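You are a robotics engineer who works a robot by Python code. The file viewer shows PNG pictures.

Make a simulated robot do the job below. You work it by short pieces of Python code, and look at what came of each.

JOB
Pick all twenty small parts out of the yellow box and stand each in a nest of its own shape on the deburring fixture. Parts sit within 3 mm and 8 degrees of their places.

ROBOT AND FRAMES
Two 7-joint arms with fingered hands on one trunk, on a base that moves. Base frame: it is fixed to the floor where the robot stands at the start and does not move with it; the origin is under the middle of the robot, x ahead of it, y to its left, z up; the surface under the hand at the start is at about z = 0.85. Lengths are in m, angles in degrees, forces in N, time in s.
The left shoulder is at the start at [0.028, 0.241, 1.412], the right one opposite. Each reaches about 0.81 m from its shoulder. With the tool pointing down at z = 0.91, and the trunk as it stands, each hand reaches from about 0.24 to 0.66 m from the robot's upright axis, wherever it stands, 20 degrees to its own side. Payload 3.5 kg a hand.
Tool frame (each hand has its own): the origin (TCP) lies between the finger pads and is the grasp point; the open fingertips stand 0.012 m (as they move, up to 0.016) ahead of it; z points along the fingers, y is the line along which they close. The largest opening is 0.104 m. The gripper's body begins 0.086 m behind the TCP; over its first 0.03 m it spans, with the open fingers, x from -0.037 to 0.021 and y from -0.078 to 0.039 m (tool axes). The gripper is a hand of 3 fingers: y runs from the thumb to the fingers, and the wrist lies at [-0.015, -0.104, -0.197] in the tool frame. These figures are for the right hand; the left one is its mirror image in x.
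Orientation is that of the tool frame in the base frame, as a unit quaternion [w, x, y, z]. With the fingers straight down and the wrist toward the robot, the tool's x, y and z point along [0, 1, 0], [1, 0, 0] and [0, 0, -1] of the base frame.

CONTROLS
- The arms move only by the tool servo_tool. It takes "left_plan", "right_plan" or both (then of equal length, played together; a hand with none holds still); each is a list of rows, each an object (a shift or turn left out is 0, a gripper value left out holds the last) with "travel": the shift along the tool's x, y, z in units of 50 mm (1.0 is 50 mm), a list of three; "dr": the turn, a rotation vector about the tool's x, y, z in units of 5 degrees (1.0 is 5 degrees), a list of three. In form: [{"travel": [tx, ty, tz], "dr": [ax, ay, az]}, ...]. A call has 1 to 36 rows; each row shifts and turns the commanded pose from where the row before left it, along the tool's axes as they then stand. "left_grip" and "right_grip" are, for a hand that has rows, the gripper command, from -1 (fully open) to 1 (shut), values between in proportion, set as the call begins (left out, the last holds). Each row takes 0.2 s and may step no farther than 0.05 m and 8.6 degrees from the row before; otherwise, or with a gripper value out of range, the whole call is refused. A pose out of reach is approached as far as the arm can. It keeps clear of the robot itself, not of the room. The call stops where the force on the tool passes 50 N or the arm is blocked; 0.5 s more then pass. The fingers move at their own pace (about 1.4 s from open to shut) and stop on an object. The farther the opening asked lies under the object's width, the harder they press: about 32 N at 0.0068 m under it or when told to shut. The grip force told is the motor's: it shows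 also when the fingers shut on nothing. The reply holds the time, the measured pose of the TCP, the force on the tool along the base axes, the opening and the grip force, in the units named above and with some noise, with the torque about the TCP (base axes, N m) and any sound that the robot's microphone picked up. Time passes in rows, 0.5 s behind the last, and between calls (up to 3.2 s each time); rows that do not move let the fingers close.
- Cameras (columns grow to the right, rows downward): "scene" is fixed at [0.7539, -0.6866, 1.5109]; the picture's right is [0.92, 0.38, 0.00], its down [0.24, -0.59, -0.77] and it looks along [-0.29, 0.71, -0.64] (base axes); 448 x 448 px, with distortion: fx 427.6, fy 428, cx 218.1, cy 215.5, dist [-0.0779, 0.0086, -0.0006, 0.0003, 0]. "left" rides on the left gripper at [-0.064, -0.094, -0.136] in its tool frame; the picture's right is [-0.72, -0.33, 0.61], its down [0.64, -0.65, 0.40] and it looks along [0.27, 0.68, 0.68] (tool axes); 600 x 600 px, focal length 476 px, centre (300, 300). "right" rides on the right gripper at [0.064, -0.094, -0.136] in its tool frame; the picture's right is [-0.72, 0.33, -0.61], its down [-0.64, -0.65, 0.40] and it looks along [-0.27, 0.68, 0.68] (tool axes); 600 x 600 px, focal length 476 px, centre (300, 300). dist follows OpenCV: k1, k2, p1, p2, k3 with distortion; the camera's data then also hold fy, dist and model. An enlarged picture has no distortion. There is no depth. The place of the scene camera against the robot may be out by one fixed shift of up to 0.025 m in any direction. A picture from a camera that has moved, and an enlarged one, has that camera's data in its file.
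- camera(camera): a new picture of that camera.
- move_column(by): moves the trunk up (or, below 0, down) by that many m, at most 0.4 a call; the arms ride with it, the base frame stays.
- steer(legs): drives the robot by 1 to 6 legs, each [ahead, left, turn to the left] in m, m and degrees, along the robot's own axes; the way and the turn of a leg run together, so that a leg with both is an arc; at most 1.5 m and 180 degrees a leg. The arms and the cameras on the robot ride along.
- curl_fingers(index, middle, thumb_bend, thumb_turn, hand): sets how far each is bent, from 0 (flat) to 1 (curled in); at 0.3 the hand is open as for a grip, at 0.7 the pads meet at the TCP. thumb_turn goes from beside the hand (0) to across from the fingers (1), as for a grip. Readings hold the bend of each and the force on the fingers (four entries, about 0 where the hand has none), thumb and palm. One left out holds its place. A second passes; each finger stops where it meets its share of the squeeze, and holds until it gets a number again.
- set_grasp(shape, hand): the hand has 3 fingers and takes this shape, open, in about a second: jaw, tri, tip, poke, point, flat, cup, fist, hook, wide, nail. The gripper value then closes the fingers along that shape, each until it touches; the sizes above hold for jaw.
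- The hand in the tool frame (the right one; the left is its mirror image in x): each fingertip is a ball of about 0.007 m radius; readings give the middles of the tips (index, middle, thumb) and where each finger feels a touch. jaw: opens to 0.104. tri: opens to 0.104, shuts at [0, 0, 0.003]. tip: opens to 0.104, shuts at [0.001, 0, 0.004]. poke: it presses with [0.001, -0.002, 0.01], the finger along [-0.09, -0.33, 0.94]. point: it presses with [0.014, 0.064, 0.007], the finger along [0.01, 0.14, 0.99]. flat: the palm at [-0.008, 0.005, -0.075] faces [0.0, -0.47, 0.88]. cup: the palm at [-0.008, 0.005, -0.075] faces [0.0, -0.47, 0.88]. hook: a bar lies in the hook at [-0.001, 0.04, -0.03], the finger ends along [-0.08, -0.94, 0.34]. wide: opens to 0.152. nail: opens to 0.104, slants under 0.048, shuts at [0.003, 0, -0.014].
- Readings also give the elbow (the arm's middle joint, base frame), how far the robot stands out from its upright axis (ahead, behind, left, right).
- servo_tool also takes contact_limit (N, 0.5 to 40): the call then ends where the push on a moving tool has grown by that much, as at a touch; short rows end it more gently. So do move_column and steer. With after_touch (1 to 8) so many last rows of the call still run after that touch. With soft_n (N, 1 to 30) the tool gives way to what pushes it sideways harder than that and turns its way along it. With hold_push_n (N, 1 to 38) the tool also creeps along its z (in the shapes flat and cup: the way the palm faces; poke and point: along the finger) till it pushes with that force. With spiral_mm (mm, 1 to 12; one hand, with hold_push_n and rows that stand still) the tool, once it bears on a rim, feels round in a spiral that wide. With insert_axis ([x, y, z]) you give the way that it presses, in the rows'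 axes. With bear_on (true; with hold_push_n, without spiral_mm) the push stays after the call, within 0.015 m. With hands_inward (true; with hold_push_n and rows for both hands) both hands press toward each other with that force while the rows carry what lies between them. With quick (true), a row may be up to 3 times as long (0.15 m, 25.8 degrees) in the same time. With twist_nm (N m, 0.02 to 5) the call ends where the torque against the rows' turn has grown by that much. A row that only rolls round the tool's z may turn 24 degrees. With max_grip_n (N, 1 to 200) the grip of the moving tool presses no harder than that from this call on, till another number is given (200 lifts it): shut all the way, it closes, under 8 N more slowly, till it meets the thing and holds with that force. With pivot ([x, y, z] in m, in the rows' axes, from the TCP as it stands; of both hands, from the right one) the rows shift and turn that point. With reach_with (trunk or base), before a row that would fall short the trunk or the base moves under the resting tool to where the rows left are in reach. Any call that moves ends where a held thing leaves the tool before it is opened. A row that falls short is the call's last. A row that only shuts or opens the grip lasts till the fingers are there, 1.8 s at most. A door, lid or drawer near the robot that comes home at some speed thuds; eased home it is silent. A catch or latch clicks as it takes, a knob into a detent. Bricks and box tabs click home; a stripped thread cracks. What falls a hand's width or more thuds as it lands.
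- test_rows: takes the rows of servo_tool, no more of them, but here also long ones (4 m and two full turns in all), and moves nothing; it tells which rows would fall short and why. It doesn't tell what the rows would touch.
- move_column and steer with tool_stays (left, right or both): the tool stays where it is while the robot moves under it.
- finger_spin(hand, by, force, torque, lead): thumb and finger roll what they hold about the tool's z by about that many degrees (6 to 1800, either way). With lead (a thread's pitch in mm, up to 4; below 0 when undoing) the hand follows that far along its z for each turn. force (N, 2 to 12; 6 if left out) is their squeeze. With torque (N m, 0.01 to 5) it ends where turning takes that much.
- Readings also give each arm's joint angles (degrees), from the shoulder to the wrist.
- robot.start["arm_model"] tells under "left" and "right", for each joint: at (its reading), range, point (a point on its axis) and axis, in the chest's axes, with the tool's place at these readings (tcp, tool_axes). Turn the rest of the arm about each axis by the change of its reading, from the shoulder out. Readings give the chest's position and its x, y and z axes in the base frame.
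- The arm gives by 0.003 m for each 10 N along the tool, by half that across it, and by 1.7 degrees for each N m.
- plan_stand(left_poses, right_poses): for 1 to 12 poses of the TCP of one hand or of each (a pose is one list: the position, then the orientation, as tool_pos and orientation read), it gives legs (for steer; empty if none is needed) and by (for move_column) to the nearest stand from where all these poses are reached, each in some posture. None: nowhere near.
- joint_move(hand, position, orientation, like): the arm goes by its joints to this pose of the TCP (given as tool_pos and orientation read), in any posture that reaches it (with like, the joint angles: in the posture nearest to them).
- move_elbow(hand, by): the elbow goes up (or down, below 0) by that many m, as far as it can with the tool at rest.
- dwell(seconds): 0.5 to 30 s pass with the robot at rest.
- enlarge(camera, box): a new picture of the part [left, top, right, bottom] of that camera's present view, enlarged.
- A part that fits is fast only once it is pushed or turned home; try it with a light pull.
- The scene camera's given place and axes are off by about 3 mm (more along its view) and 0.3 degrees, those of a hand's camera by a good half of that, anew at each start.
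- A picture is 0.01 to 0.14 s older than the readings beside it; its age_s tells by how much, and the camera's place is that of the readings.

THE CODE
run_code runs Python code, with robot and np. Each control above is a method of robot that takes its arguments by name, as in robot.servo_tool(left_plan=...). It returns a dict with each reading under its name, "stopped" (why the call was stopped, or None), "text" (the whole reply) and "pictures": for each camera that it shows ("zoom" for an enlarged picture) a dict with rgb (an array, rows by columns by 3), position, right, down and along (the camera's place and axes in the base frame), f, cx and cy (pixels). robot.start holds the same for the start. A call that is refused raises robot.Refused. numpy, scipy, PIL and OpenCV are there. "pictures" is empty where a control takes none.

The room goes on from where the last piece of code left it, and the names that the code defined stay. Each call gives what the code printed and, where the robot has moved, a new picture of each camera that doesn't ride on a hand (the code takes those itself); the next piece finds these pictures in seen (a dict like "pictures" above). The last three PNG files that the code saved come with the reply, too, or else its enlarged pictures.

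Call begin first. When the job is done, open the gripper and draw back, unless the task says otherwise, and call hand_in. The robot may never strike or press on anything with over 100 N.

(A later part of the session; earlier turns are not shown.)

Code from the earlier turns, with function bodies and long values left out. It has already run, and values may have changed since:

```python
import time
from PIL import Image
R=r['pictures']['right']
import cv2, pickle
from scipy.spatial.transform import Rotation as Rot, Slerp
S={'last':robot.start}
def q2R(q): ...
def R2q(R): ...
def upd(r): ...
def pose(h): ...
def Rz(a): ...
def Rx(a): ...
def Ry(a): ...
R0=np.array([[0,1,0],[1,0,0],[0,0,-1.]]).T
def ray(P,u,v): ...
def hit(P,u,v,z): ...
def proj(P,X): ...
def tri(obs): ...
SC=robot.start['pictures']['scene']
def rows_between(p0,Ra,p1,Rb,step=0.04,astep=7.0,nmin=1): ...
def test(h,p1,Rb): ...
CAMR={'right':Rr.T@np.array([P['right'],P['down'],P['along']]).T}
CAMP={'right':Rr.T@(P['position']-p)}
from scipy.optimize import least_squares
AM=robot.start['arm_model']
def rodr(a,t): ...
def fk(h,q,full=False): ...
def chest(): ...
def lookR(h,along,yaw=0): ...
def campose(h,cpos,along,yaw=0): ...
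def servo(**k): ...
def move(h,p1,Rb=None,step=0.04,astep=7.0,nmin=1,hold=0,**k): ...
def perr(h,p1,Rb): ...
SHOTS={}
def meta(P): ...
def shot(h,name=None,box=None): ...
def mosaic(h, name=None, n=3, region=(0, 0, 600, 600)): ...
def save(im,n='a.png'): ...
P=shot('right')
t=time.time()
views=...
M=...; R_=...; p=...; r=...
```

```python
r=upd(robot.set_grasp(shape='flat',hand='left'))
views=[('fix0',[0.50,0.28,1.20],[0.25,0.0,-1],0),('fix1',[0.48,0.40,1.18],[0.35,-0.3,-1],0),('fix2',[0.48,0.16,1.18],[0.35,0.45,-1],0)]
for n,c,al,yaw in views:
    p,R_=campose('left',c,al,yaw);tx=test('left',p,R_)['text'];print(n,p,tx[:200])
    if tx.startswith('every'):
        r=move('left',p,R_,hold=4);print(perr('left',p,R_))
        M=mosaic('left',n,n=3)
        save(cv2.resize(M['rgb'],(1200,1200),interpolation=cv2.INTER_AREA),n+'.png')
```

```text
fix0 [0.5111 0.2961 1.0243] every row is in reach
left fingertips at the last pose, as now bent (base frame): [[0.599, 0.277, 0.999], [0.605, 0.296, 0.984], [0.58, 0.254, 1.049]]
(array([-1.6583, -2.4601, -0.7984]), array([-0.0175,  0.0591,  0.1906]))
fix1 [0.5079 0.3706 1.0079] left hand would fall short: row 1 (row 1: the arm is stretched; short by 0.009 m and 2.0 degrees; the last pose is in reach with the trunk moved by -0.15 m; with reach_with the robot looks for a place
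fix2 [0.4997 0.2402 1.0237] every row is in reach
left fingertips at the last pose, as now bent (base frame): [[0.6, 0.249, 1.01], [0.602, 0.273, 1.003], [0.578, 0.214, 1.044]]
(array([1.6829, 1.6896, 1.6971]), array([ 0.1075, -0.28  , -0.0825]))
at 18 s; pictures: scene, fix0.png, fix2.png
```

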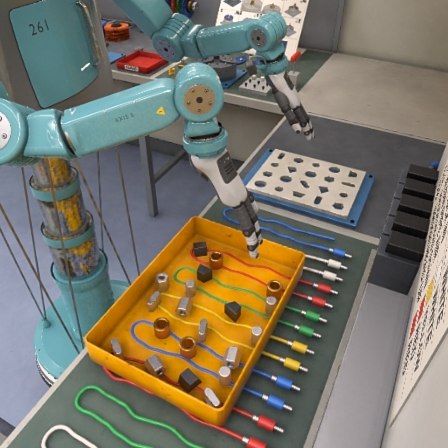

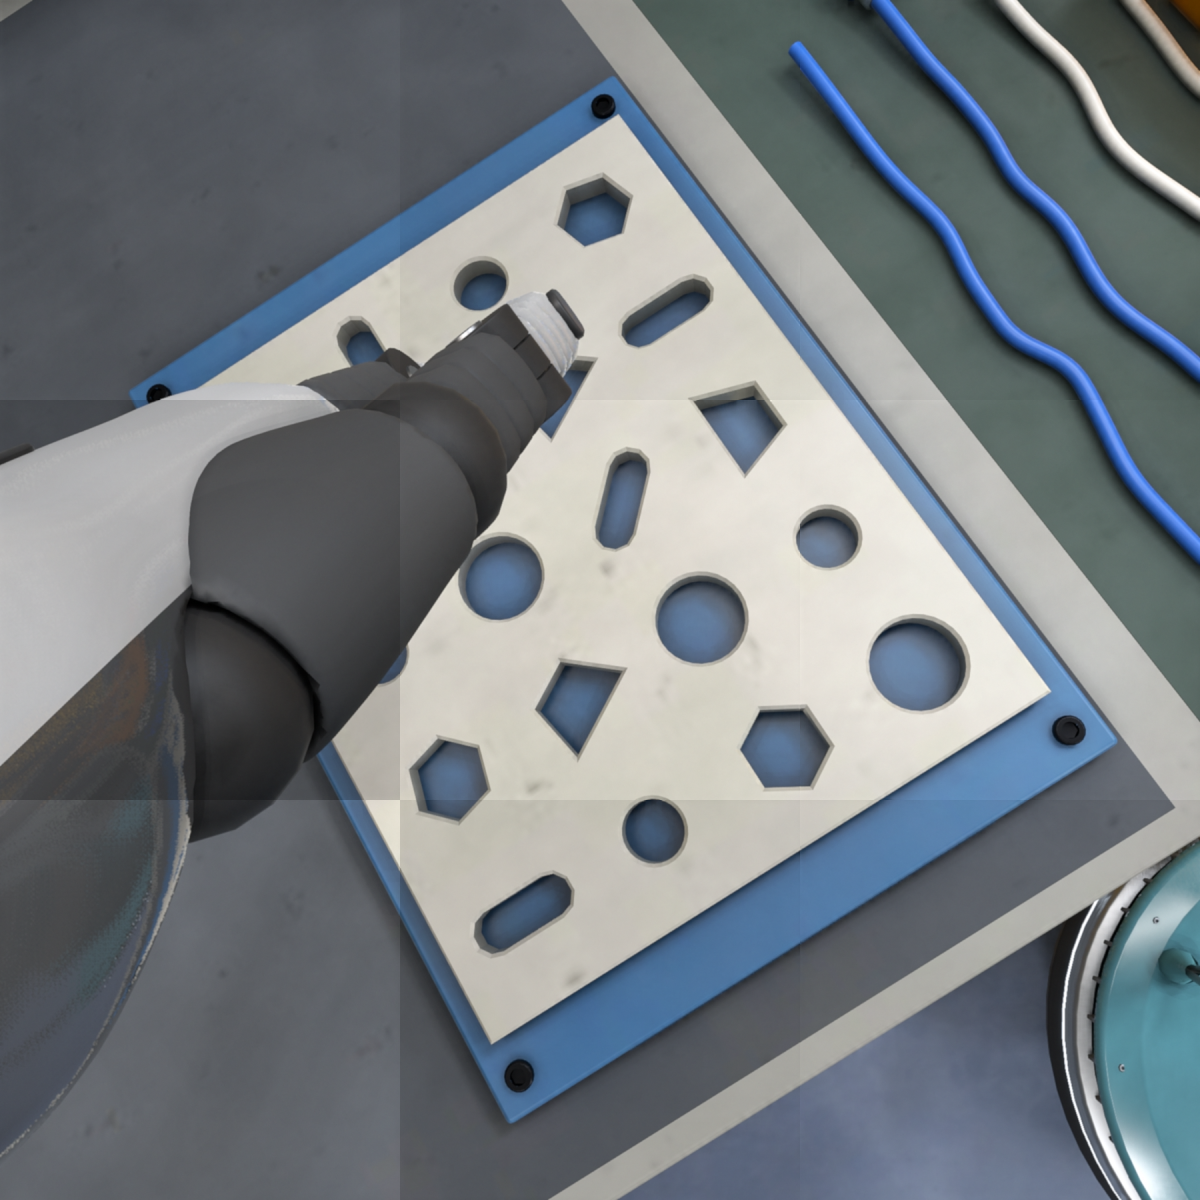

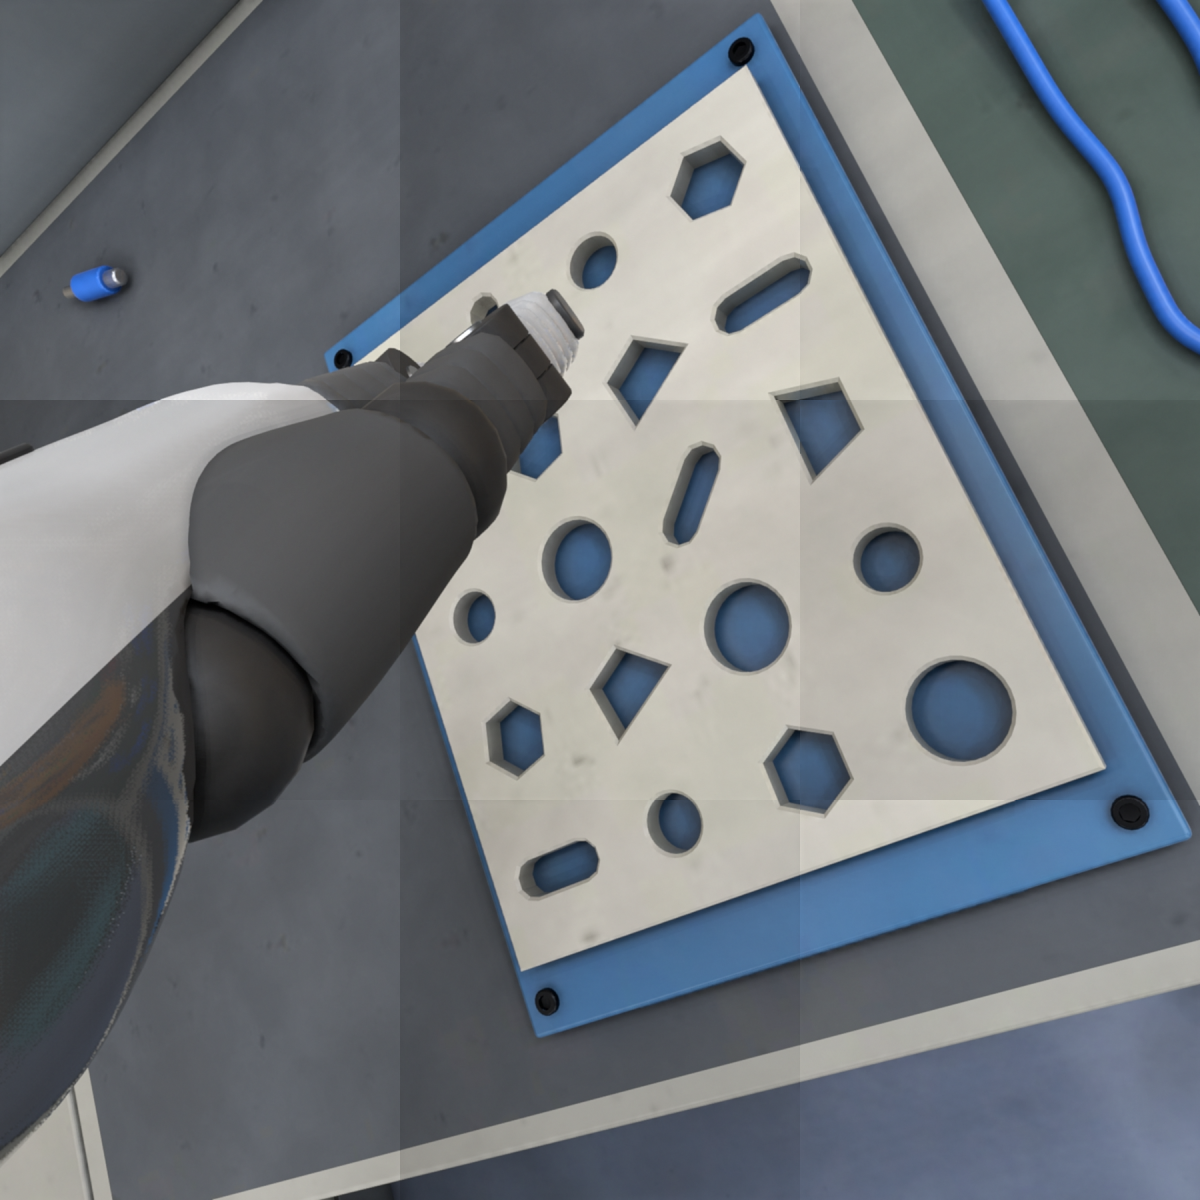

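```python
SHOTS['R0']=dict(R,h='right')
def T(**kw):
    sc={'box0':3,'box2':1.5,'box3':1.5,'R0':1,'fix0':1.5,'fix2':1.5}
    return tri([(SHOTS[k],u*sc[k],v*sc[k]) for k,(u,v) in kw.items()])
G=dict(
B1=T(box0=(141,237),box2=(201,138),box3=(153,635)),
B2=T(box0=(280,114),box2=(555,125),box3=(451,347)),
B3=T(box0=(332,412),box2=(400,637),box3=(614,949)),
B4=T(box0=(399,361),box2=(580,603),box3=(719,822)),
P1=T(box0=(327,137),box2=(619,196),box3=(555,398)),
P2=T(box3=(706,514),R0=(116,289)),
P3=T(box3=(851,683),R0=(184,370)),
P4=T(box0=(228,324),box2=(278,360),box3=(387,811)),
H1=T(box0=(189,393),box2=(112,438),box3=(310,984)),
H2=T(box0=(280,348),box2=(355,469),box3=(492,843)),
H3=T(box3=(774,638),R0=(146,346)),
H4=T(box0=(428,438),box2=(566,787),box3=(776,949)),
K1=T(box0=(248,420),box2=(207,564),box3=(443,1007)),
K2=T(box0=(359,318),box2=(537,496),box3=(640,751)),
K3=T(box0=(368,518),box2=(360,905),box3=(696,1142)),
K4=T(box2=(833,684),R0=(215,402)),
W1=T(box0=(82,270),box2=(33,126)),
W2=T(box0=(181,279),box2=(232,248),box3=(268,725)),
W3=T(box0=(323,235),box2=(541,320),box3=(561,594)),
W4=T(box2=(700,698),box3=(829,818),R0=(169,434)),
c1=T(fix0=(619,114),fix2=(749,66)),c2=T(fix0=(1051,691),fix2=(1105,768)),c3=T(fix0=(492,1044),fix2=(521,971)),
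blue=T(fix0=(1116,742),fix2=(1190,836)))
for k,v in G.items(): print(k,v[0],np.array(v[1])*1000)
def ortho(P,x0,x1,y0,y1,z,res=0.0003):
    xs=np.arange(x1,x0,-res);ys=np.arange(y1,y0,-res)
    X=np.stack(np.meshgrid(xs,ys,indexing='ij'),-1).reshape(-1,2)
    uv=proj(P,np.c_[X,np.full(len(X),z)]).reshape(len(xs),len(ys),2).astype(np.float32)-0.5
    return cv2.remap(P['rgb'],uv[...,0],uv[...,1],cv2.INTER_LINEAR)
save(ortho(SHOTS['box0'],0.36,0.70,-0.44,0.0,0.876,0.0004),'a.png')
```

```text
B1 [ 0.499  -0.0907  0.8828] [1.1745 0.8982 0.5195]
B2 [ 0.6382 -0.123   0.8829] [1.4833 1.6368 0.5127]
B3 [ 0.4741 -0.2899  0.8828] [1.4451 1.2041 1.035 ]
B4 [ 0.5363 -0.3083  0.8844] [1.1314 0.5418 0.7945]
P1 [ 0.6435 -0.1645  0.8876] [1.2434 1.0394 0.8177]
P2 [ 0.6368 -0.2392  0.8907] [1.851 1.851]
P3 [ 0.6135 -0.3363  0.8879] [0.9844 0.9844]
P4 [ 0.483  -0.1847  0.8874] [1.9041 1.5515 0.8546]
H1 [ 0.4227 -0.1908  0.8862] [1.7264 1.0589 0.8863]
H2 [ 0.4898 -0.228   0.8782] [2.1739 0.8865 1.5409]
H3 [ 0.6114 -0.2941  0.8854] [1.6749 1.6749]
H4 [ 0.5009 -0.363   0.8773] [0.6741 1.7719 1.1084]
K1 [ 0.4307 -0.2397  0.8799] [1.4282 1.2055 0.4999]
K2 [ 0.5454 -0.2647  0.8798] [1.3447 1.076  0.792 ]
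K3 [ 0.4227 -0.3599  0.8824] [1.9369 1.361  1.2097]
K4 [ 0.6084 -0.3808  0.8854] [1.6123 1.6123]
W1 [ 0.4499 -0.0635  0.873 ] [1.336 1.336]
W2 [ 0.49   -0.1354  0.882 ] [1.7669 1.5528 1.1942]
W3 [ 0.5809 -0.204   0.8869] [1.4263 1.0141 0.5881]
W4 [ 0.5595 -0.3596  0.8791] [1.229  1.57   2.7841]
c1 [0.7295 0.1589 0.8744] [0.3405 0.3405]
c2 [0.465  0.1818 0.8756] [0.0799 0.0799]
c3 [0.4829 0.394  0.8768] [0.054 0.054]
blue [0.4389 0.1729 0.8626] [0.0725 0.0725]
at 18 s; pictures: a.png
```

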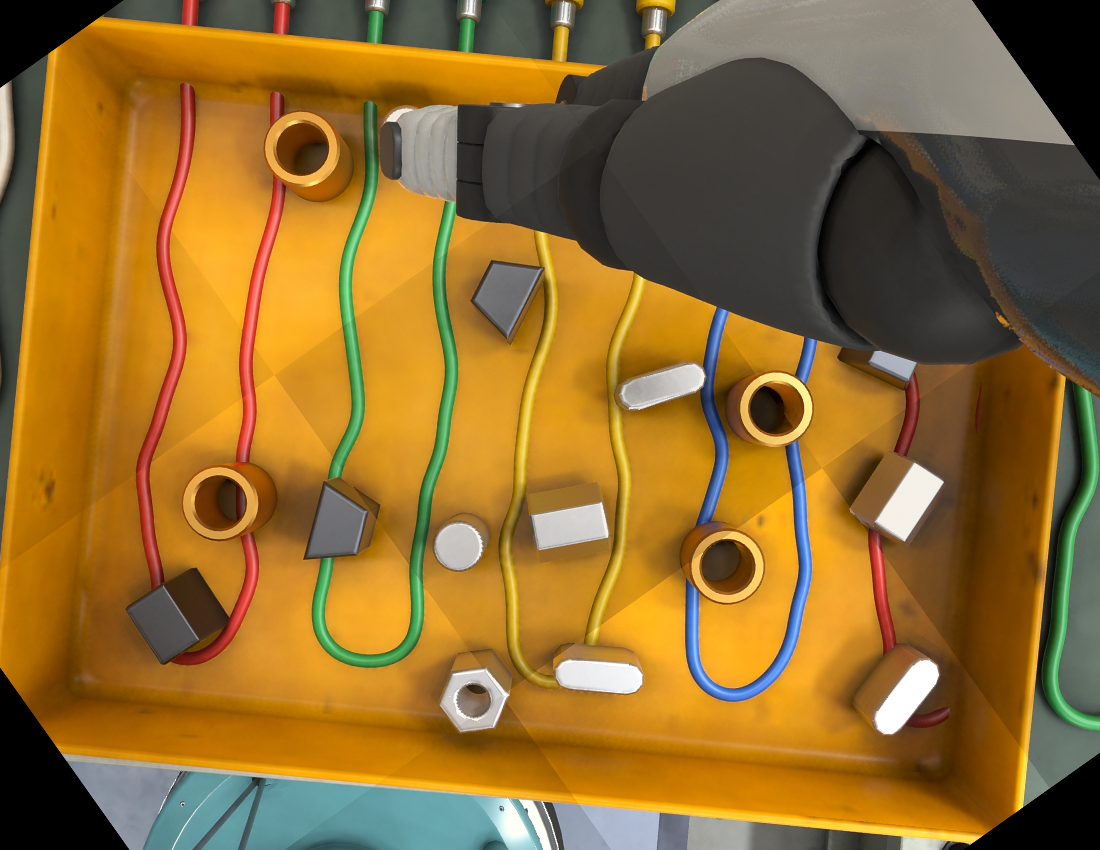

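```python
for uv in [(112,74),(200,92),(290,110),(200,213),(130,290),(10,430),(380,255),(412,165)]: print(uv,hit(SC,*uv,0.85))
print(hit(SHOTS['fix0'],580*1.5,1198*1.5,0.85),hit(SHOTS['fix0'],1198*1.5,840*1.5,0.85))
print(hit(SHOTS['box2'],0,590*1.5,0.85),hit(SHOTS['box2'],240*1.5,1198*1.5,0.85))
r=move('left',[0.45,0.26,1.08],R0,hold=1)
r=move('right',[0.45,-0.24,1.08],R0,hold=1)
r=upd(robot.move_column(by=-0.15,tool_stays='both'));print(r['text'])
```

```text
(112, 74) [-0.3124  0.7452  0.85  ]
(200, 92) [0.105  0.7109 0.85  ]
(290, 110) [0.46   0.6911 0.85  ]
(200, 213) [0.4035 0.0489 0.85  ]
(130, 290) [ 0.3737 -0.2297  0.85  ]
(10, 430) [ 0.3488 -0.5499  0.85  ]
(380, 255) [0.8315 0.0658 0.85  ]
(412, 165) [0.8803 0.4832 0.85  ]
[0.4249 0.4062 0.85  ] [0.3978 0.1702 0.85  ]
[ 0.3706 -0.21    0.85  ] [ 0.353  -0.4182  0.85  ]
t: 24.2
left_tool_pos: [0.4507, 0.2604, 1.0803]
left_orientation: [-0.002, 0.708, 0.707, -0.001]
left_wrist_force: [-0.6, -0.1, 0.8]
left_ft_torque: [-0.02, -0.01, -0.01]
left_width: 0.0
left_finger_force: 0.1
left_shape: flat
left_bend: [0.0, 0.0, 0.7, 0.0]
left_finger forces: [0.0, 0.1, 0.0, 0.0, 0.0, 0.0]
left_fingertips: [[-0.012, 0.0956, -0.0252], [0.011, 0.1063, -0.0187], [-0.0402, 0.0567, -0.0471]]
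left_joint angles: [38.6, 31.7, -10.7, 130.0, 34.1, -115.4, 30.6]
left_elbow: [0.2178, 0.3935, 1.0598]
right_tool_pos: [0.4502, -0.242, 1.0795]
right_orientation: [0.0, 0.708, 0.707, 0.003]
right_wrist_force: [-0.4, -0.4, 0.8]
right_ft_torque: [-0.02, 0.02, 0.01]
right_width: 0.0001
right_finger_force: 0.1
right_shape: flat
right_bend: [0.0, 0.01, 0.71, 0.0]
right_finger forces: [0.1, 0.1, 0.1, 0.0, 0.0, 0.1]
right_fingertips: [[0.0122, 0.0965, -0.0247], [-0.0109, 0.1057, -0.0193], [0.04, 0.056, -0.047]]
right_joint angles: [43.5, 39.7, -21.9, 130.9, 39.7, -109.9, 42.7]
right_elbow: [0.2226, -0.4275, 1.0927]
trunk travel left (down, up): [-0.356, 0.398]
robot x, y, heading: [-0.003, -0.0017, 0.1]
stands out: [0.566, 0.24, 0.466, 0.498]
chest position: [0.0326, -0.0003, 1.2622]
chest axes: [[0.9962, 0.0, -0.087], [0.0, 1.0, -0.0001], [0.087, 0.0001, 0.9962]]
at 24 s; pictures: scene
```

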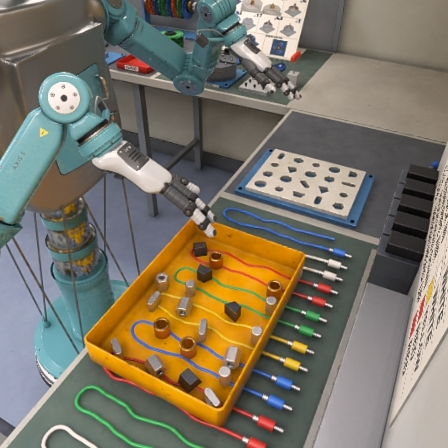

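```python
LIM=np.array(AM['right']['range'])
def base():
    return np.array(S['last']['robot x, y, heading'],float)
def chest_at(b):
    cp,cR=chest();b0=base()
    lp=Rz(-b0[2])@(cp-np.r_[b0[:2],0]);lR=Rz(-b0[2])@cR
    return Rz(b[2])@lp+np.r_[b[0],b[1],0],Rz(b[2])@lR
def ik(h,p,R_,b=None,q0=None,iters=40,null=0.5):
    cp,cR=chest() if b is None else chest_at(b)
    pl=cR.T@(np.array(p)-cp);Rl=cR.T@R_
    q=np.array(q0 if q0 is not None else [40,35,-20,90,35,-75,25.]);mid=LIM.mean(1);half=(LIM[:,1]-LIM[:,0])/2
    for it in range(iters):
        pp,RR,pts,axs=fk(h,q,True)
        e=np.r_[pl-pp,0.3*Rot.from_matrix(Rl@RR.T).as_rotvec()]
        J=np.vstack([np.cross(axs,pp-pts).T,0.3*axs.T])
        Jp=J.T@np.linalg.inv(J@J.T+1e-4*np.eye(6))
        u=(q-mid)/half;g=-u**5/np.radians(half)*(null if it<iters-6 else 0)
        dq=Jp@e+(np.eye(7)-Jp@J)@g
        m=np.abs(dq).max()
        if m>0.35:dq*=0.35/m
        q=np.clip(q+np.degrees(dq),LIM[:,0],LIM[:,1])
    pp,RR=fk(h,q);err=np.linalg.norm(np.r_[pl-pp,0.3*Rot.from_matrix(Rl@RR.T).as_rotvec()])
    mg=np.minimum(q-LIM[:,0],LIM[:,1]-q);mg[3]=min(q[3]-20,LIM[3,1]-q[3])
    return q,err,(mg.min() if err<0.002 else -err*1000)
def Rdown(yaw): return Rz(yaw)@R0
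t=time.time()
for x,y in [(0.35,-0.25),(0.45,-0.25),(0.55,-0.25),(0.62,-0.25),(0.35,-0.05),(0.45,-0.05),(0.55,-0.05),(0.62,-0.05),(0.45,0.15),(0.55,0.15),(0.4,-0.45),(0.5,-0.45)]:
    out=[]
    for yaw in range(-150,181,30):
        out.append(int(min(ik('right',[x,y,z],Rdown(yaw))[2] for z in (0.88,0.96))))
    print((x,y),out)
print(list(range(-150,181,30)),time.time()-t)
```

```text
(0.35, -0.25) [-193, -107, -12, 3, -13, -26, 3, 14, 25, 30, 21, -243]
(0.45, -0.25) [-129, -68, -2, 4, 9, 17, 23, 36, 36, 25, 16, -111]
(0.55, -0.25) [-27, -8, 1, 4, 17, 36, 47, 43, 26, -17, -42, -64]
(0.62, -0.25) [-85, -54, -7, 12, 26, 41, 43, 16, -41, -82, -109, -105]
(0.35, -0.05) [-393, -272, -151, -43, 3, 0, 7, 12, 23, 37, 30, -491]
(0.45, -0.05) [-283, -211, -122, -24, 1, 14, 27, 35, 43, 34, 21, -431]
(0.55, -0.05) [-67, -62, -13, -4, 10, 27, 40, 40, 29, -20, -56, -165]
(0.62, -0.05) [-119, -114, -85, -23, 18, 28, 32, 18, -34, -85, -119, -176]
(0.45, 0.15) [-230, -303, -560, -166, -61, 8, 17, 21, 17, -39, -132, -265]
(0.55, 0.15) [-227, -252, -275, -231, -277, -34, 8, 6, -65, -102, -141, -237]
(0.4, -0.45) [5, 8, -81, 18, 18, 25, 37, 43, 26, 14, 8, 11]
(0.5, -0.45) [4, 11, 5, 16, 37, 45, 50, 34, -5, -38, -50, -28]
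[-150, -120, -90, -60, -30, 0, 30, 60, 90, 120, 150, 180] 7.651373863220215
at 24 s; pictures: none, as the robot has not moved
```

```python
def drive(x,y,hd,**k):
    b=base();d=Rz(-b[2])@np.array([x-b[0],y-b[1],0])
    r=upd(robot.steer(legs=[[float(d[0]),float(d[1]),float(hd-b[2])]],**k))
    if r['stopped']: print('STOPPED:',r['stopped'])
    return r
r=drive(0.08,0.10,40);print(r['text'])
r=upd(robot.dwell(seconds=2));print(r['right_tool_pos'],r['robot x, y, heading'],r['chest position'])
```

```text
t: 26.9
left_tool_pos: [0.2264, 0.6067, 1.0794]
left_orientation: [-0.001, 0.428, 0.904, -0.002]
left_wrist_force: [-0.7, -0.2, 0.1]
left_ft_torque: [-0.01, 0.0, -0.02]
left_width: 0.0
left_finger_force: 0.0
left_shape: flat
left_bend: [0.0, 0.0, 0.7, 0.0]
left_finger forces: [0.0, 0.0, 0.0, 0.0, 0.1, 0.0]
left_fingertips: [[-0.012, 0.0956, -0.0252], [0.011, 0.1063, -0.0187], [-0.0402, 0.0567, -0.0471]]
left_joint angles: [38.4, 31.7, -10.7, 129.9, 34.1, -115.3, 30.5]
left_elbow: [-0.0371, 0.5654, 1.0627]
right_tool_pos: [0.5446, 0.2186, 1.0784]
right_orientation: [-0.001, 0.43, 0.903, 0.002]
right_wrist_force: [-0.2, 0.2, 1.0]
right_ft_torque: [0.02, 0.02, -0.03]
right_width: 0.0001
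right_finger_force: 0.1
right_shape: flat
right_bend: [0.0, 0.01, 0.71, 0.0]
right_finger forces: [0.0, 0.0, 0.0, 0.1, 0.0, 0.0]
right_fingertips: [[0.0122, 0.0965, -0.0247], [-0.0109, 0.1057, -0.0193], [0.04, 0.056, -0.047]]
right_joint angles: [43.4, 39.7, -21.9, 130.8, 39.6, -109.7, 42.7]
right_elbow: [0.4795, -0.0658, 1.0894]
trunk travel left (down, up): [-0.356, 0.398]
robot x, y, heading: [0.0437, 0.1238, 39.6]
stands out: [0.566, 0.24, 0.465, 0.498]
chest position: [0.0676, 0.14, 1.2613]
chest axes: [[0.7703, 0.6318, -0.0865], [-0.6341, 0.7732, 0.0001], [0.0669, 0.0548, 0.9963]]
[0.5447, 0.219, 1.0783] [0.0437, 0.1239, 39.6] [0.0676, 0.1403, 1.2613]
at 29 s; pictures: scene
```

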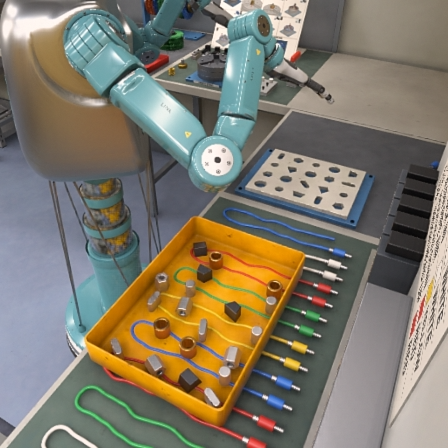

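```python
def drive(x,y,hd,**k):
    b=base();d=Rz(-b[2])@np.array([x-b[0],y-b[1],0]);th=np.radians(hd-b[2])
    if abs(th)>1e-4:
        V=np.array([[np.sin(th),-(1-np.cos(th))],[1-np.cos(th),np.sin(th)]])/th;d[:2]=np.linalg.solve(V,d[:2])
    r=upd(robot.steer(legs=[[float(d[0]),float(d[1]),float(hd-b[2])]],**k))
    if r['stopped']: print('STOPPED:',r['stopped'])
    return r
r=drive(0.10,0.13,40);print(r['robot x, y, heading'])
def aim(h,tgt,dist,along,yaw,pix=(210,300)):
    # camera pose so that tgt shows at pixel pix
    R_=lookR(h,along,yaw);d=R_@CAMR[h]@np.array([(pix[0]-300)/476.4,(pix[1]-300)/476.4,1]);d/=np.linalg.norm(d)
    c=np.array(tgt)-d*dist;return c-R_@CAMP[h],R_
FC=[0.607,0.276,0.876]
cands=[]
for yaw in (-20,10,40,70,100):
    for al in ([0,0,-1],[0.4,0,-1],[0.3,0.4,-1],[0.3,-0.4,-1]):
        p,R_=aim('right',FC,0.36,al,yaw,(215,300));m=ik('right',p,R_)[2]
        print(yaw,al,p,int(m))
```

```text
[0.1017, 0.1275, 39.8]
-20 [0, 0, -1] [0.5895 0.2112 1.0571] 27
-20 [0.4, 0, -1] [0.527  0.2103 1.0391] 0
-20 [0.3, 0.4, -1] [0.5573 0.149  1.0128] 8
-20 [0.3, -0.4, -1] [0.5323 0.2811 1.054 ] 20
10 [0, 0, -1] [0.6243 0.2111 1.0571] 26
10 [0.4, 0, -1] [0.5592 0.2122 1.0519] 17
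10 [0.3, 0.4, -1] [0.5897 0.1535 1.0243] 22
10 [0.3, -0.4, -1] [0.5653 0.2796 1.0646] 22
40 [0, 0, -1] [0.6544 0.2285 1.0571] 21
40 [0.4, 0, -1] [0.5862 0.2312 1.0627] 26
40 [0.3, 0.4, -1] [0.6138 0.1734 1.0395] 33
40 [0.3, -0.4, -1] [0.5965 0.2944 1.068 ] 18
70 [0, 0, -1] [0.6718 0.2585 1.0571] 12
70 [0.4, 0, -1] [0.6007 0.2622 1.0686] 24
70 [0.3, 0.4, -1] [0.623  0.2034 1.0543] 30
70 [0.3, -0.4, -1] [0.6175 0.3217 1.0634] 7
100 [0, 0, -1] [0.6719 0.2933 1.0571] -12
100 [0.4, 0, -1] [0.5989 0.2969 1.0679] 21
100 [0.3, 0.4, -1] [0.6149 0.2356 1.0647] 28
100 [0.3, -0.4, -1] [0.6227 0.3541 1.052 ] -41
at 30 s; pictures: scene
```

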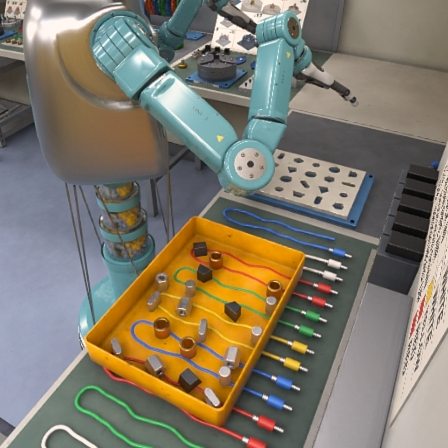

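```python
def ok(h,p,R_):
    tx=test(h,p,R_)['text']
    if not tx.startswith('every'): print('unreach',tx[:260]);return False
    return True
vs=[(40,[0,0,-1]),(70,[0.3,0.4,-1]),(100,[0.4,0,-1]),(40,[0.3,-0.4,-1]),(10,[0.3,0.4,-1]),(-20,[0,0,-1]),(10,[0.4,0,-1]),(50,[0.7,0.5,-1])]
for i,(yaw,al) in enumerate(vs):
    p,R_=aim('right',FC,0.37,al,yaw,(215,300))
    if ok('right',p,R_):
        r=move('right',p,R_,hold=5);print(i,p,perr('right',p,R_),r['right_joint angles'])
        M=mosaic('right','F%d'%i,n=3);M['joints']=r['right_joint angles'];M['base']=base()
save(cv2.resize(SHOTS['F0']['rgb'],(1200,1200),interpolation=cv2.INTER_AREA),'a.png')
save(ortho(SHOTS['F0'],0.43,0.79,0.12,0.43,0.876,0.0003),'b.png')
```

```text
0 [0.6561 0.228  1.067 ] (array([-0.5738,  0.0892, -0.468 ]), array([-0.1242,  0.1614, -0.0199])) [73.4, 38.9, -46.6, 67.8, 80.8, -109.8, 29.2]
1 [0.6219 0.2005 1.0638] (array([0.9244, 0.0617, 0.8123]), array([-0.0444, -0.0328,  0.008 ])) [69.0, 54.6, -50.6, 103.1, 82.9, -93.6, 3.6]
2 [0.5964 0.2982 1.0774] (array([-0.3634,  0.7658,  0.4739]), array([ 0.1088, -0.1982,  0.1543])) [93.1, 21.7, -81.1, 76.5, 79.4, -107.9, -3.4]
3 [0.5955 0.2975 1.0775] (array([-1.1546, -2.0595,  0.7399]), array([-0.1192,  0.1276, -0.099 ])) [98.5, 27.0, -89.9, 72.9, 90.4, -104.0, 58.0]
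4 [0.5885 0.1489 1.0332] (array([ 1.1519,  1.253 , -1.653 ]), array([ 0.1709,  0.1624, -0.145 ])) [77.2, 88.0, -81.7, 121.9, 92.8, -49.1, 50.8]
5 [0.59   0.2095 1.067 ] (array([-0.4771,  0.3938,  1.232 ]), array([ 0.037 , -0.1486,  0.2057])) [86.9, 71.1, -79.4, 116.7, 91.0, -76.4, 110.2]
6 [0.5567 0.2111 1.0616] (array([-0.3196, -0.268 , -0.6686]), array([-0.0387, -0.0408, -0.0184])) [89.1, 65.0, -80.5, 126.7, 76.7, -83.0, 91.1]
7 [0.5625 0.1746 1.046 ] (array([ 0.8147,  0.2256, -0.1331]), array([-0.1617,  0.0145, -0.0497])) [90.5, 74.7, -85.2, 135.4, 69.3, -70.0, 41.0]
at 50 s; pictures: scene, a.png, b.png
```

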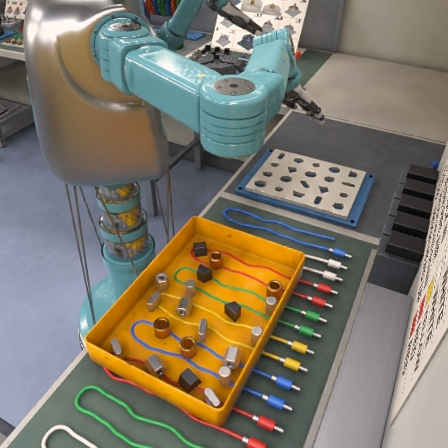

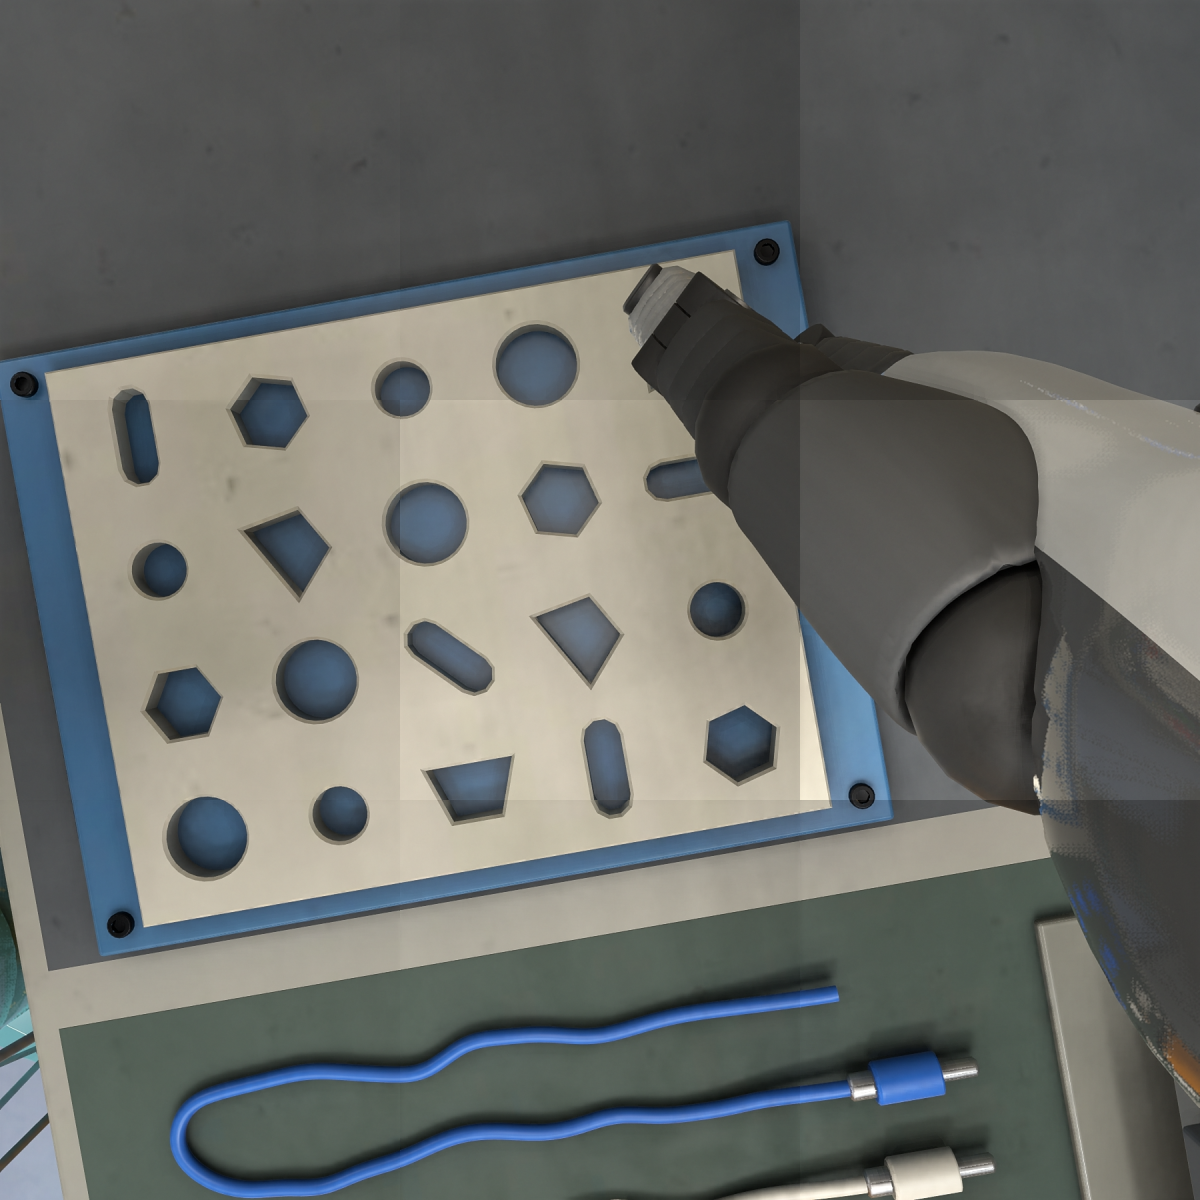

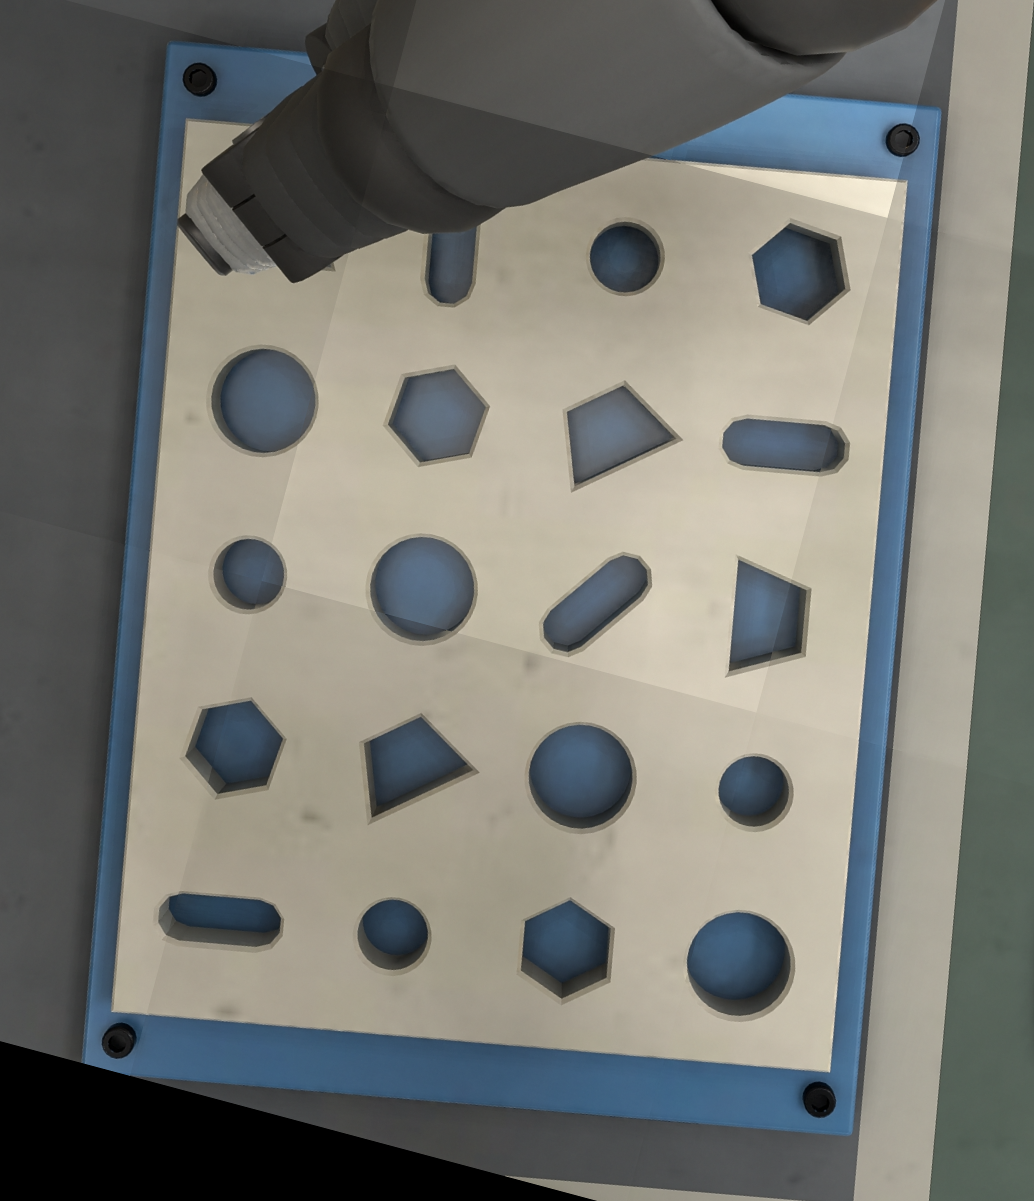

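```python
from scipy.ndimage import map_coordinates, gaussian_filter1d
def circ(r,n=36):
    a=np.arange(n)*2*np.pi/n;N=np.c_[np.cos(a),np.sin(a)];return r*N,N
def polyv(V,ds=0.002,trim=0.15):
    V=np.array(V);P=[];N=[]
    for i in range(len(V)):
        a,b=V[i],V[(i+1)%len(V)];e=b-a;l=np.linalg.norm(e);n=np.array([e[1],-e[0]])/l
        k=max(1,int(round(l/ds*(1-2*trim))))
        for t in (np.linspace(trim,1-trim,k) if k>1 else [0.5]): P.append(a+e*t);N.append(n)
    return np.array(P),np.array(N)
def hexV(af): 
    a=np.radians(np.arange(6)*60+30);return np.c_[np.cos(a),np.sin(a)]*af/np.sqrt(3)   # flats face +-x
def keyV(l,w):
    r=w/2;a=np.radians([-90,-45,0,45,90]);A=np.c_[l/2-r+r*np.cos(a),r*np.sin(a)];return np.vstack([A,-A]) # long axis x
def wedgeV(a,b,h): # long side a at -y, short side b at +y, origin mid height
    return np.array([[-a/2,-h/2],[a/2,-h/2],[b/2,h/2],[-b/2,h/2]])
def outlineV(k,d):
    if k in 'BP': return circ(d[0]/2,36)[0]
    return {'H':hexV,'K':keyV,'W':wedgeV}[k](*d)
def outline(k,d,ds=0.002):
    if k in 'BP': return circ(d[0]/2,30)
    return polyv(outlineV(k,d),ds,trim=0.2 if k!='K' else 0.15)
def r2(a): a=np.radians(a);return np.array([[np.cos(a),-np.sin(a)],[np.sin(a),np.cos(a)]])
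ND={'B':[0.033],'P':[0.0228],'H':[0.0278],'K':[0.0384,0.017],'W':[0.036,0.0204,0.0235]}
LAY=['BHPK','PBWH','WKBP','KWHB','HPKW']
NA={(0,1):30,(0,3):90,(1,2):-60,(1,3):15,(2,0):180,(2,1):-45,(3,0):90,(3,1):-60,(3,2):15,(4,0):45,(4,2):0,(4,3):0}
NEST={(i,j):dict(k=LAY[i][j],uv=np.array([(i-2)*0.052,(j-1.5)*0.052]),a=float(NA.get((i,j),0))) for i in range(5) for j in range(4)}
FX=np.array([0.6113,0.2775,0.876,-4.88])
def f2w(uv,fx=None,dz=0):
    fx=FX if fx is None else fx
    uv=np.atleast_2d(uv);return np.c_[uv@r2(fx[3]).T+fx[:2],np.full(len(uv),fx[2]+dz)]
def draw_fix(P,fx=None,im=None,sc=1):
    im=P['rgb'].copy() if im is None else im
    for key,n in NEST.items():
        V=outlineV(n['k'],ND[n['k']])@r2(n['a']).T+n['uv'];uv=proj(P,f2w(V,fx))-0.5
        cv2.polylines(im,[np.round(uv*16).astype(np.int32)],True,(255,0,0),1,cv2.LINE_AA,4)
    return im
P=dict(SHOTS['F2']);P['rgb']=draw_fix(P);save(ortho(P,0.45,0.77,0.14,0.41,0.876,0.0003),'a.png')
P=dict(SHOTS['F4']);P['rgb']=draw_fix(P);save(ortho(P,0.45,0.77,0.14,0.41,0.876,0.0003),'b.png')
```

```text
at 50 s; pictures: a.png, b.png
```

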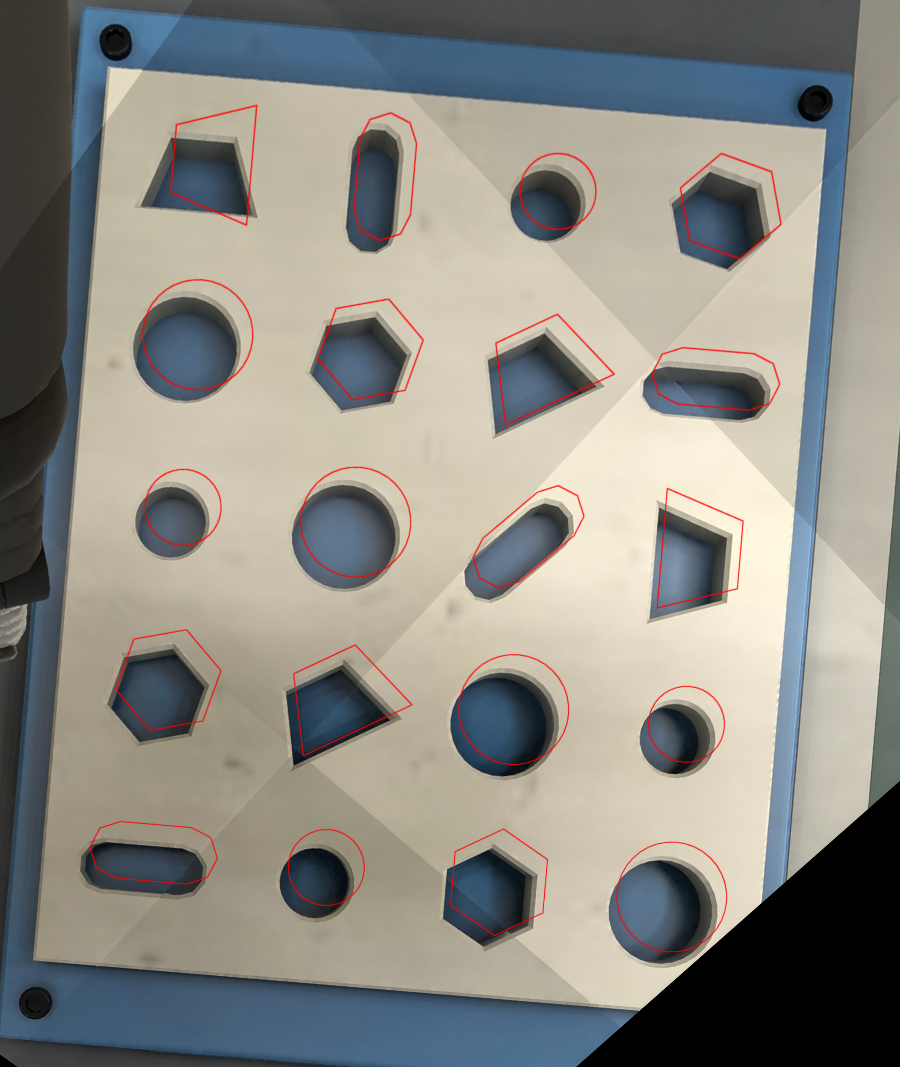

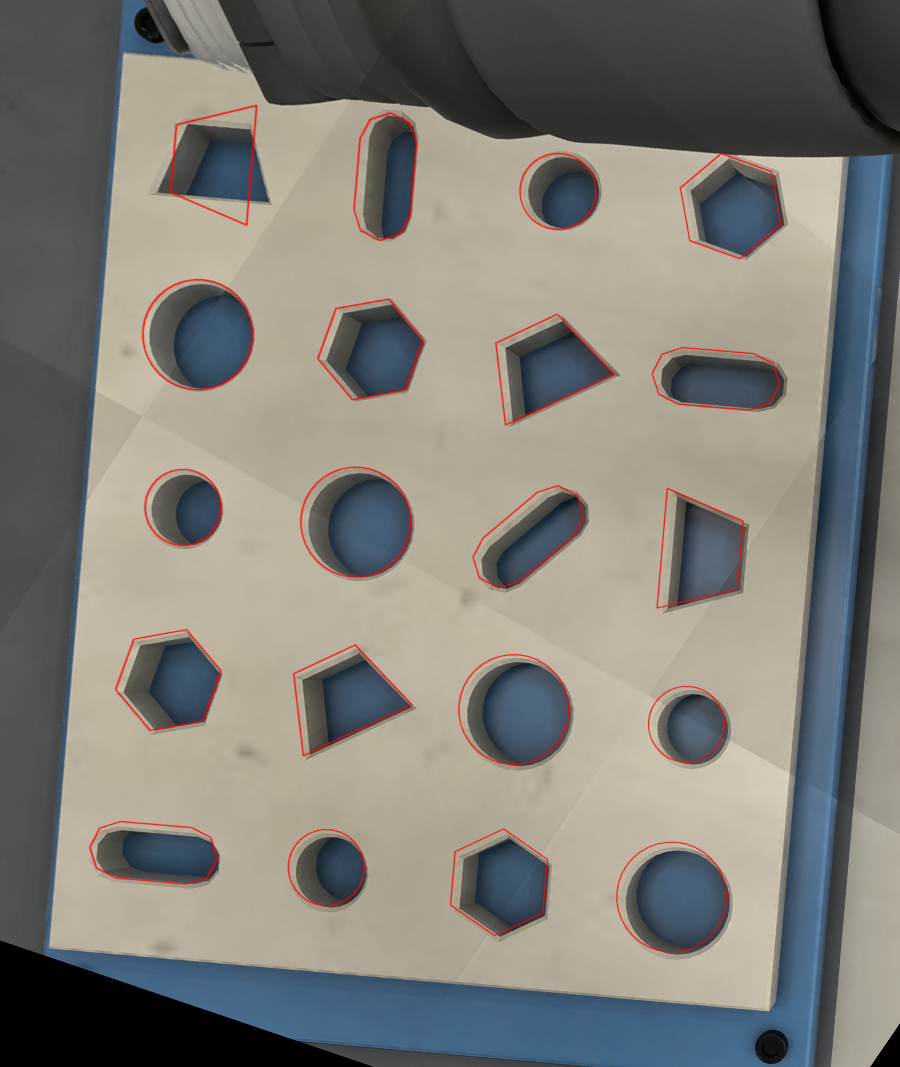

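```python
NEST[(4,3)]['a']=-90.
def gray(P):
    if 'g' not in P: P['g']=cv2.GaussianBlur(P['rgb'].astype(np.float32),(0,0),0.7)
    return P['g']
def samp(P,X):
    sh=X.shape[:-1];uv=proj(P,X.reshape(-1,3))-0.5;g=gray(P)
    out=np.stack([map_coordinates(g[...,c],[uv[:,1],uv[:,0]],order=1,cval=np.nan) for c in range(3)],-1)
    return out.reshape(sh+(3,))
def camadj(P,x):
    Q=dict(P);dR=Rot.from_rotvec(x[3:6]).as_matrix()
    for k in('right','down','along'):Q[k]=dR@P[k]
    Q['position']=P['position']+x[:3];return Q
def fixpts(keys=None):
    U=[];N=[];I=[]
    for key,n in NEST.items():
        if keys is not None and key not in keys: continue
        p,nn=outline(n['k'],ND[n['k']]);R_=r2(n['a']);U.append(p@R_.T+n['uv']);N.append(nn@R_.T);I+= [key]*len(p)
    return np.vstack(U),np.vstack(N),I
def coarse_fix(P,fx,rng=0.009,keys=None):
    gray(P);U,N,_=fixpts(keys);best=[]
    for du in np.arange(-rng,rng+1e-6,0.001):
        for dv in np.arange(-rng,rng+1e-6,0.001):
            d=np.array([du,dv]);o=samp(P,f2w(U[::3]+d+N[::3]*0.0008,fx))[:,0];i=samp(P,f2w(U[::3]+d-N[::3]*0.002,fx))[:,0]
            best.append((np.nansum(np.clip((o-i)/(o+20),-0.4,0.4)*(o>110)),du,dv))
    b=max(best);return r2(fx[3])@np.array(b[1:])
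def fix_edges(P,fx,w=0.002,keys=None):
    gray(P);U,N,I=fixpts(keys);s=np.arange(w+0.0008,-w-0.0001,-0.0001)
    X=f2w((U[:,None]+N[:,None]*s[None,:,None]).reshape(-1,2),fx).reshape(len(U),len(s),3)
    C=samp(P,X);Lm=C[...,0]*0.6+C[...,1]*0.4;out=[]
    for m in range(len(U)):
        l=Lm[m]
        if np.isnan(l).any(): continue
        ref=l[:7].mean();c=C[m,:7].mean(0)
        if ref<105 or l[:7].std()>0.02*ref or not(0.72<c[2]/c[0]<1.02): continue
        k=np.argmax(l<ref*0.93)
        if k<7: continue
        g=-np.gradient(l);j=k-2+np.argmax(g[k-2:k+3])
        if j<1 or j>=len(s)-1: continue
        den=g[j-1]-2*g[j]+g[j+1];off=np.clip(0.5*(g[j-1]-g[j+1])/den,-1,1) if den<0 else 0
        out.append((m,s[j]-0.0001*off))
    idx=np.array([o[0] for o in out],int);ss=np.array([o[1] for o in out])
    return idx,proj(P,f2w(U[idx]+N[idx]*ss[:,None],fx))
def backp(P,uv,z):
    d=P['along']+((uv[:,0]-P['cx'])/P['f'])[:,None]*P['right']+((uv[:,1]-P['cy'])/P['f'])[:,None]*P['down']
    return P['position']+d*((z-P['position'][2])/d[:,2])[:,None]
def fix_res(P,fx,idx,uv,UN=None):
    U,N=UN if UN is not None else fixpts()[:2]
    W=(backp(P,uv,fx[2])[:,:2]-fx[:2])@r2(fx[3]);return ((W-U[idx])*N[idx]).sum(1)*1000
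def pnp_fix(P,fx,x0=None,keys=None):
    gray(P)
    x=np.r_[-coarse_fix(P,fx,keys=keys),0,0,0,0] if x0 is None else x0
    UN=fixpts(keys)[:2]
    for w in(0.003,0.002,0.0012):
        idx,uv=fix_edges(camadj(P,x),fx,w,keys)
        s=least_squares(lambda x:fix_res(camadj(P,x),fx,idx,uv,UN),x,loss='cauchy',f_scale=0.25,x_scale=1e-3);x=s.x
    return x,idx,uv,s.fun
FV=['F%d'%i for i in range(8)];OBS={}
for n in FV+['fix0','fix2']:
    x,idx,uv,f=pnp_fix(SHOTS[n],FX);OBS[n]=(x,idx,uv);print(n,x[:3]*1000,np.degrees(x[3:]),len(idx),np.median(np.abs(f)))
```

```text
F0 [ 0.  0. -0.] [ 0. -0. -0.] 542 0.4472421194621403
F1 [ 3.6896  2.0623 -2.4393] [-0.2778  0.0859 -0.0177] 529 0.2032192746955057
F2 [ 5.5017 -0.3358 -1.8224] [-0.422   0.1242 -0.1648] 589 0.23633171700500333
F3 [ 3.2727 -1.1995 -1.2829] [ 0.0721  0.2677 -0.146 ] 580 0.1984130992048569
F4 [ 3.0358  2.8002 -2.7375] [-0.0459  0.2684  0.0969] 489 0.17533690337530322
F5 [ 0.7569  1.5807 -2.1877] [0.2774 0.2314 0.0747] 533 0.21504440087725318
F6 [ 3.1084  0.7909 -1.8451] [-0.0153  0.1575 -0.0282] 561 0.20239670489990869
F7 [ 4.5905  0.9797 -1.8607] [-0.2203  0.3422 -0.0565] 491 0.17390725997196155
fix0 [5.3604 1.4728 3.0732] [-0.1114  0.1909 -0.0945] 419 0.22761798176668815
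fix2 [ 3.8802 -0.6764  1.7476] [ 0.059  -0.043  -0.0863] 406 0.183166404205173
at 50 s; pictures: none, as the robot has not moved
```

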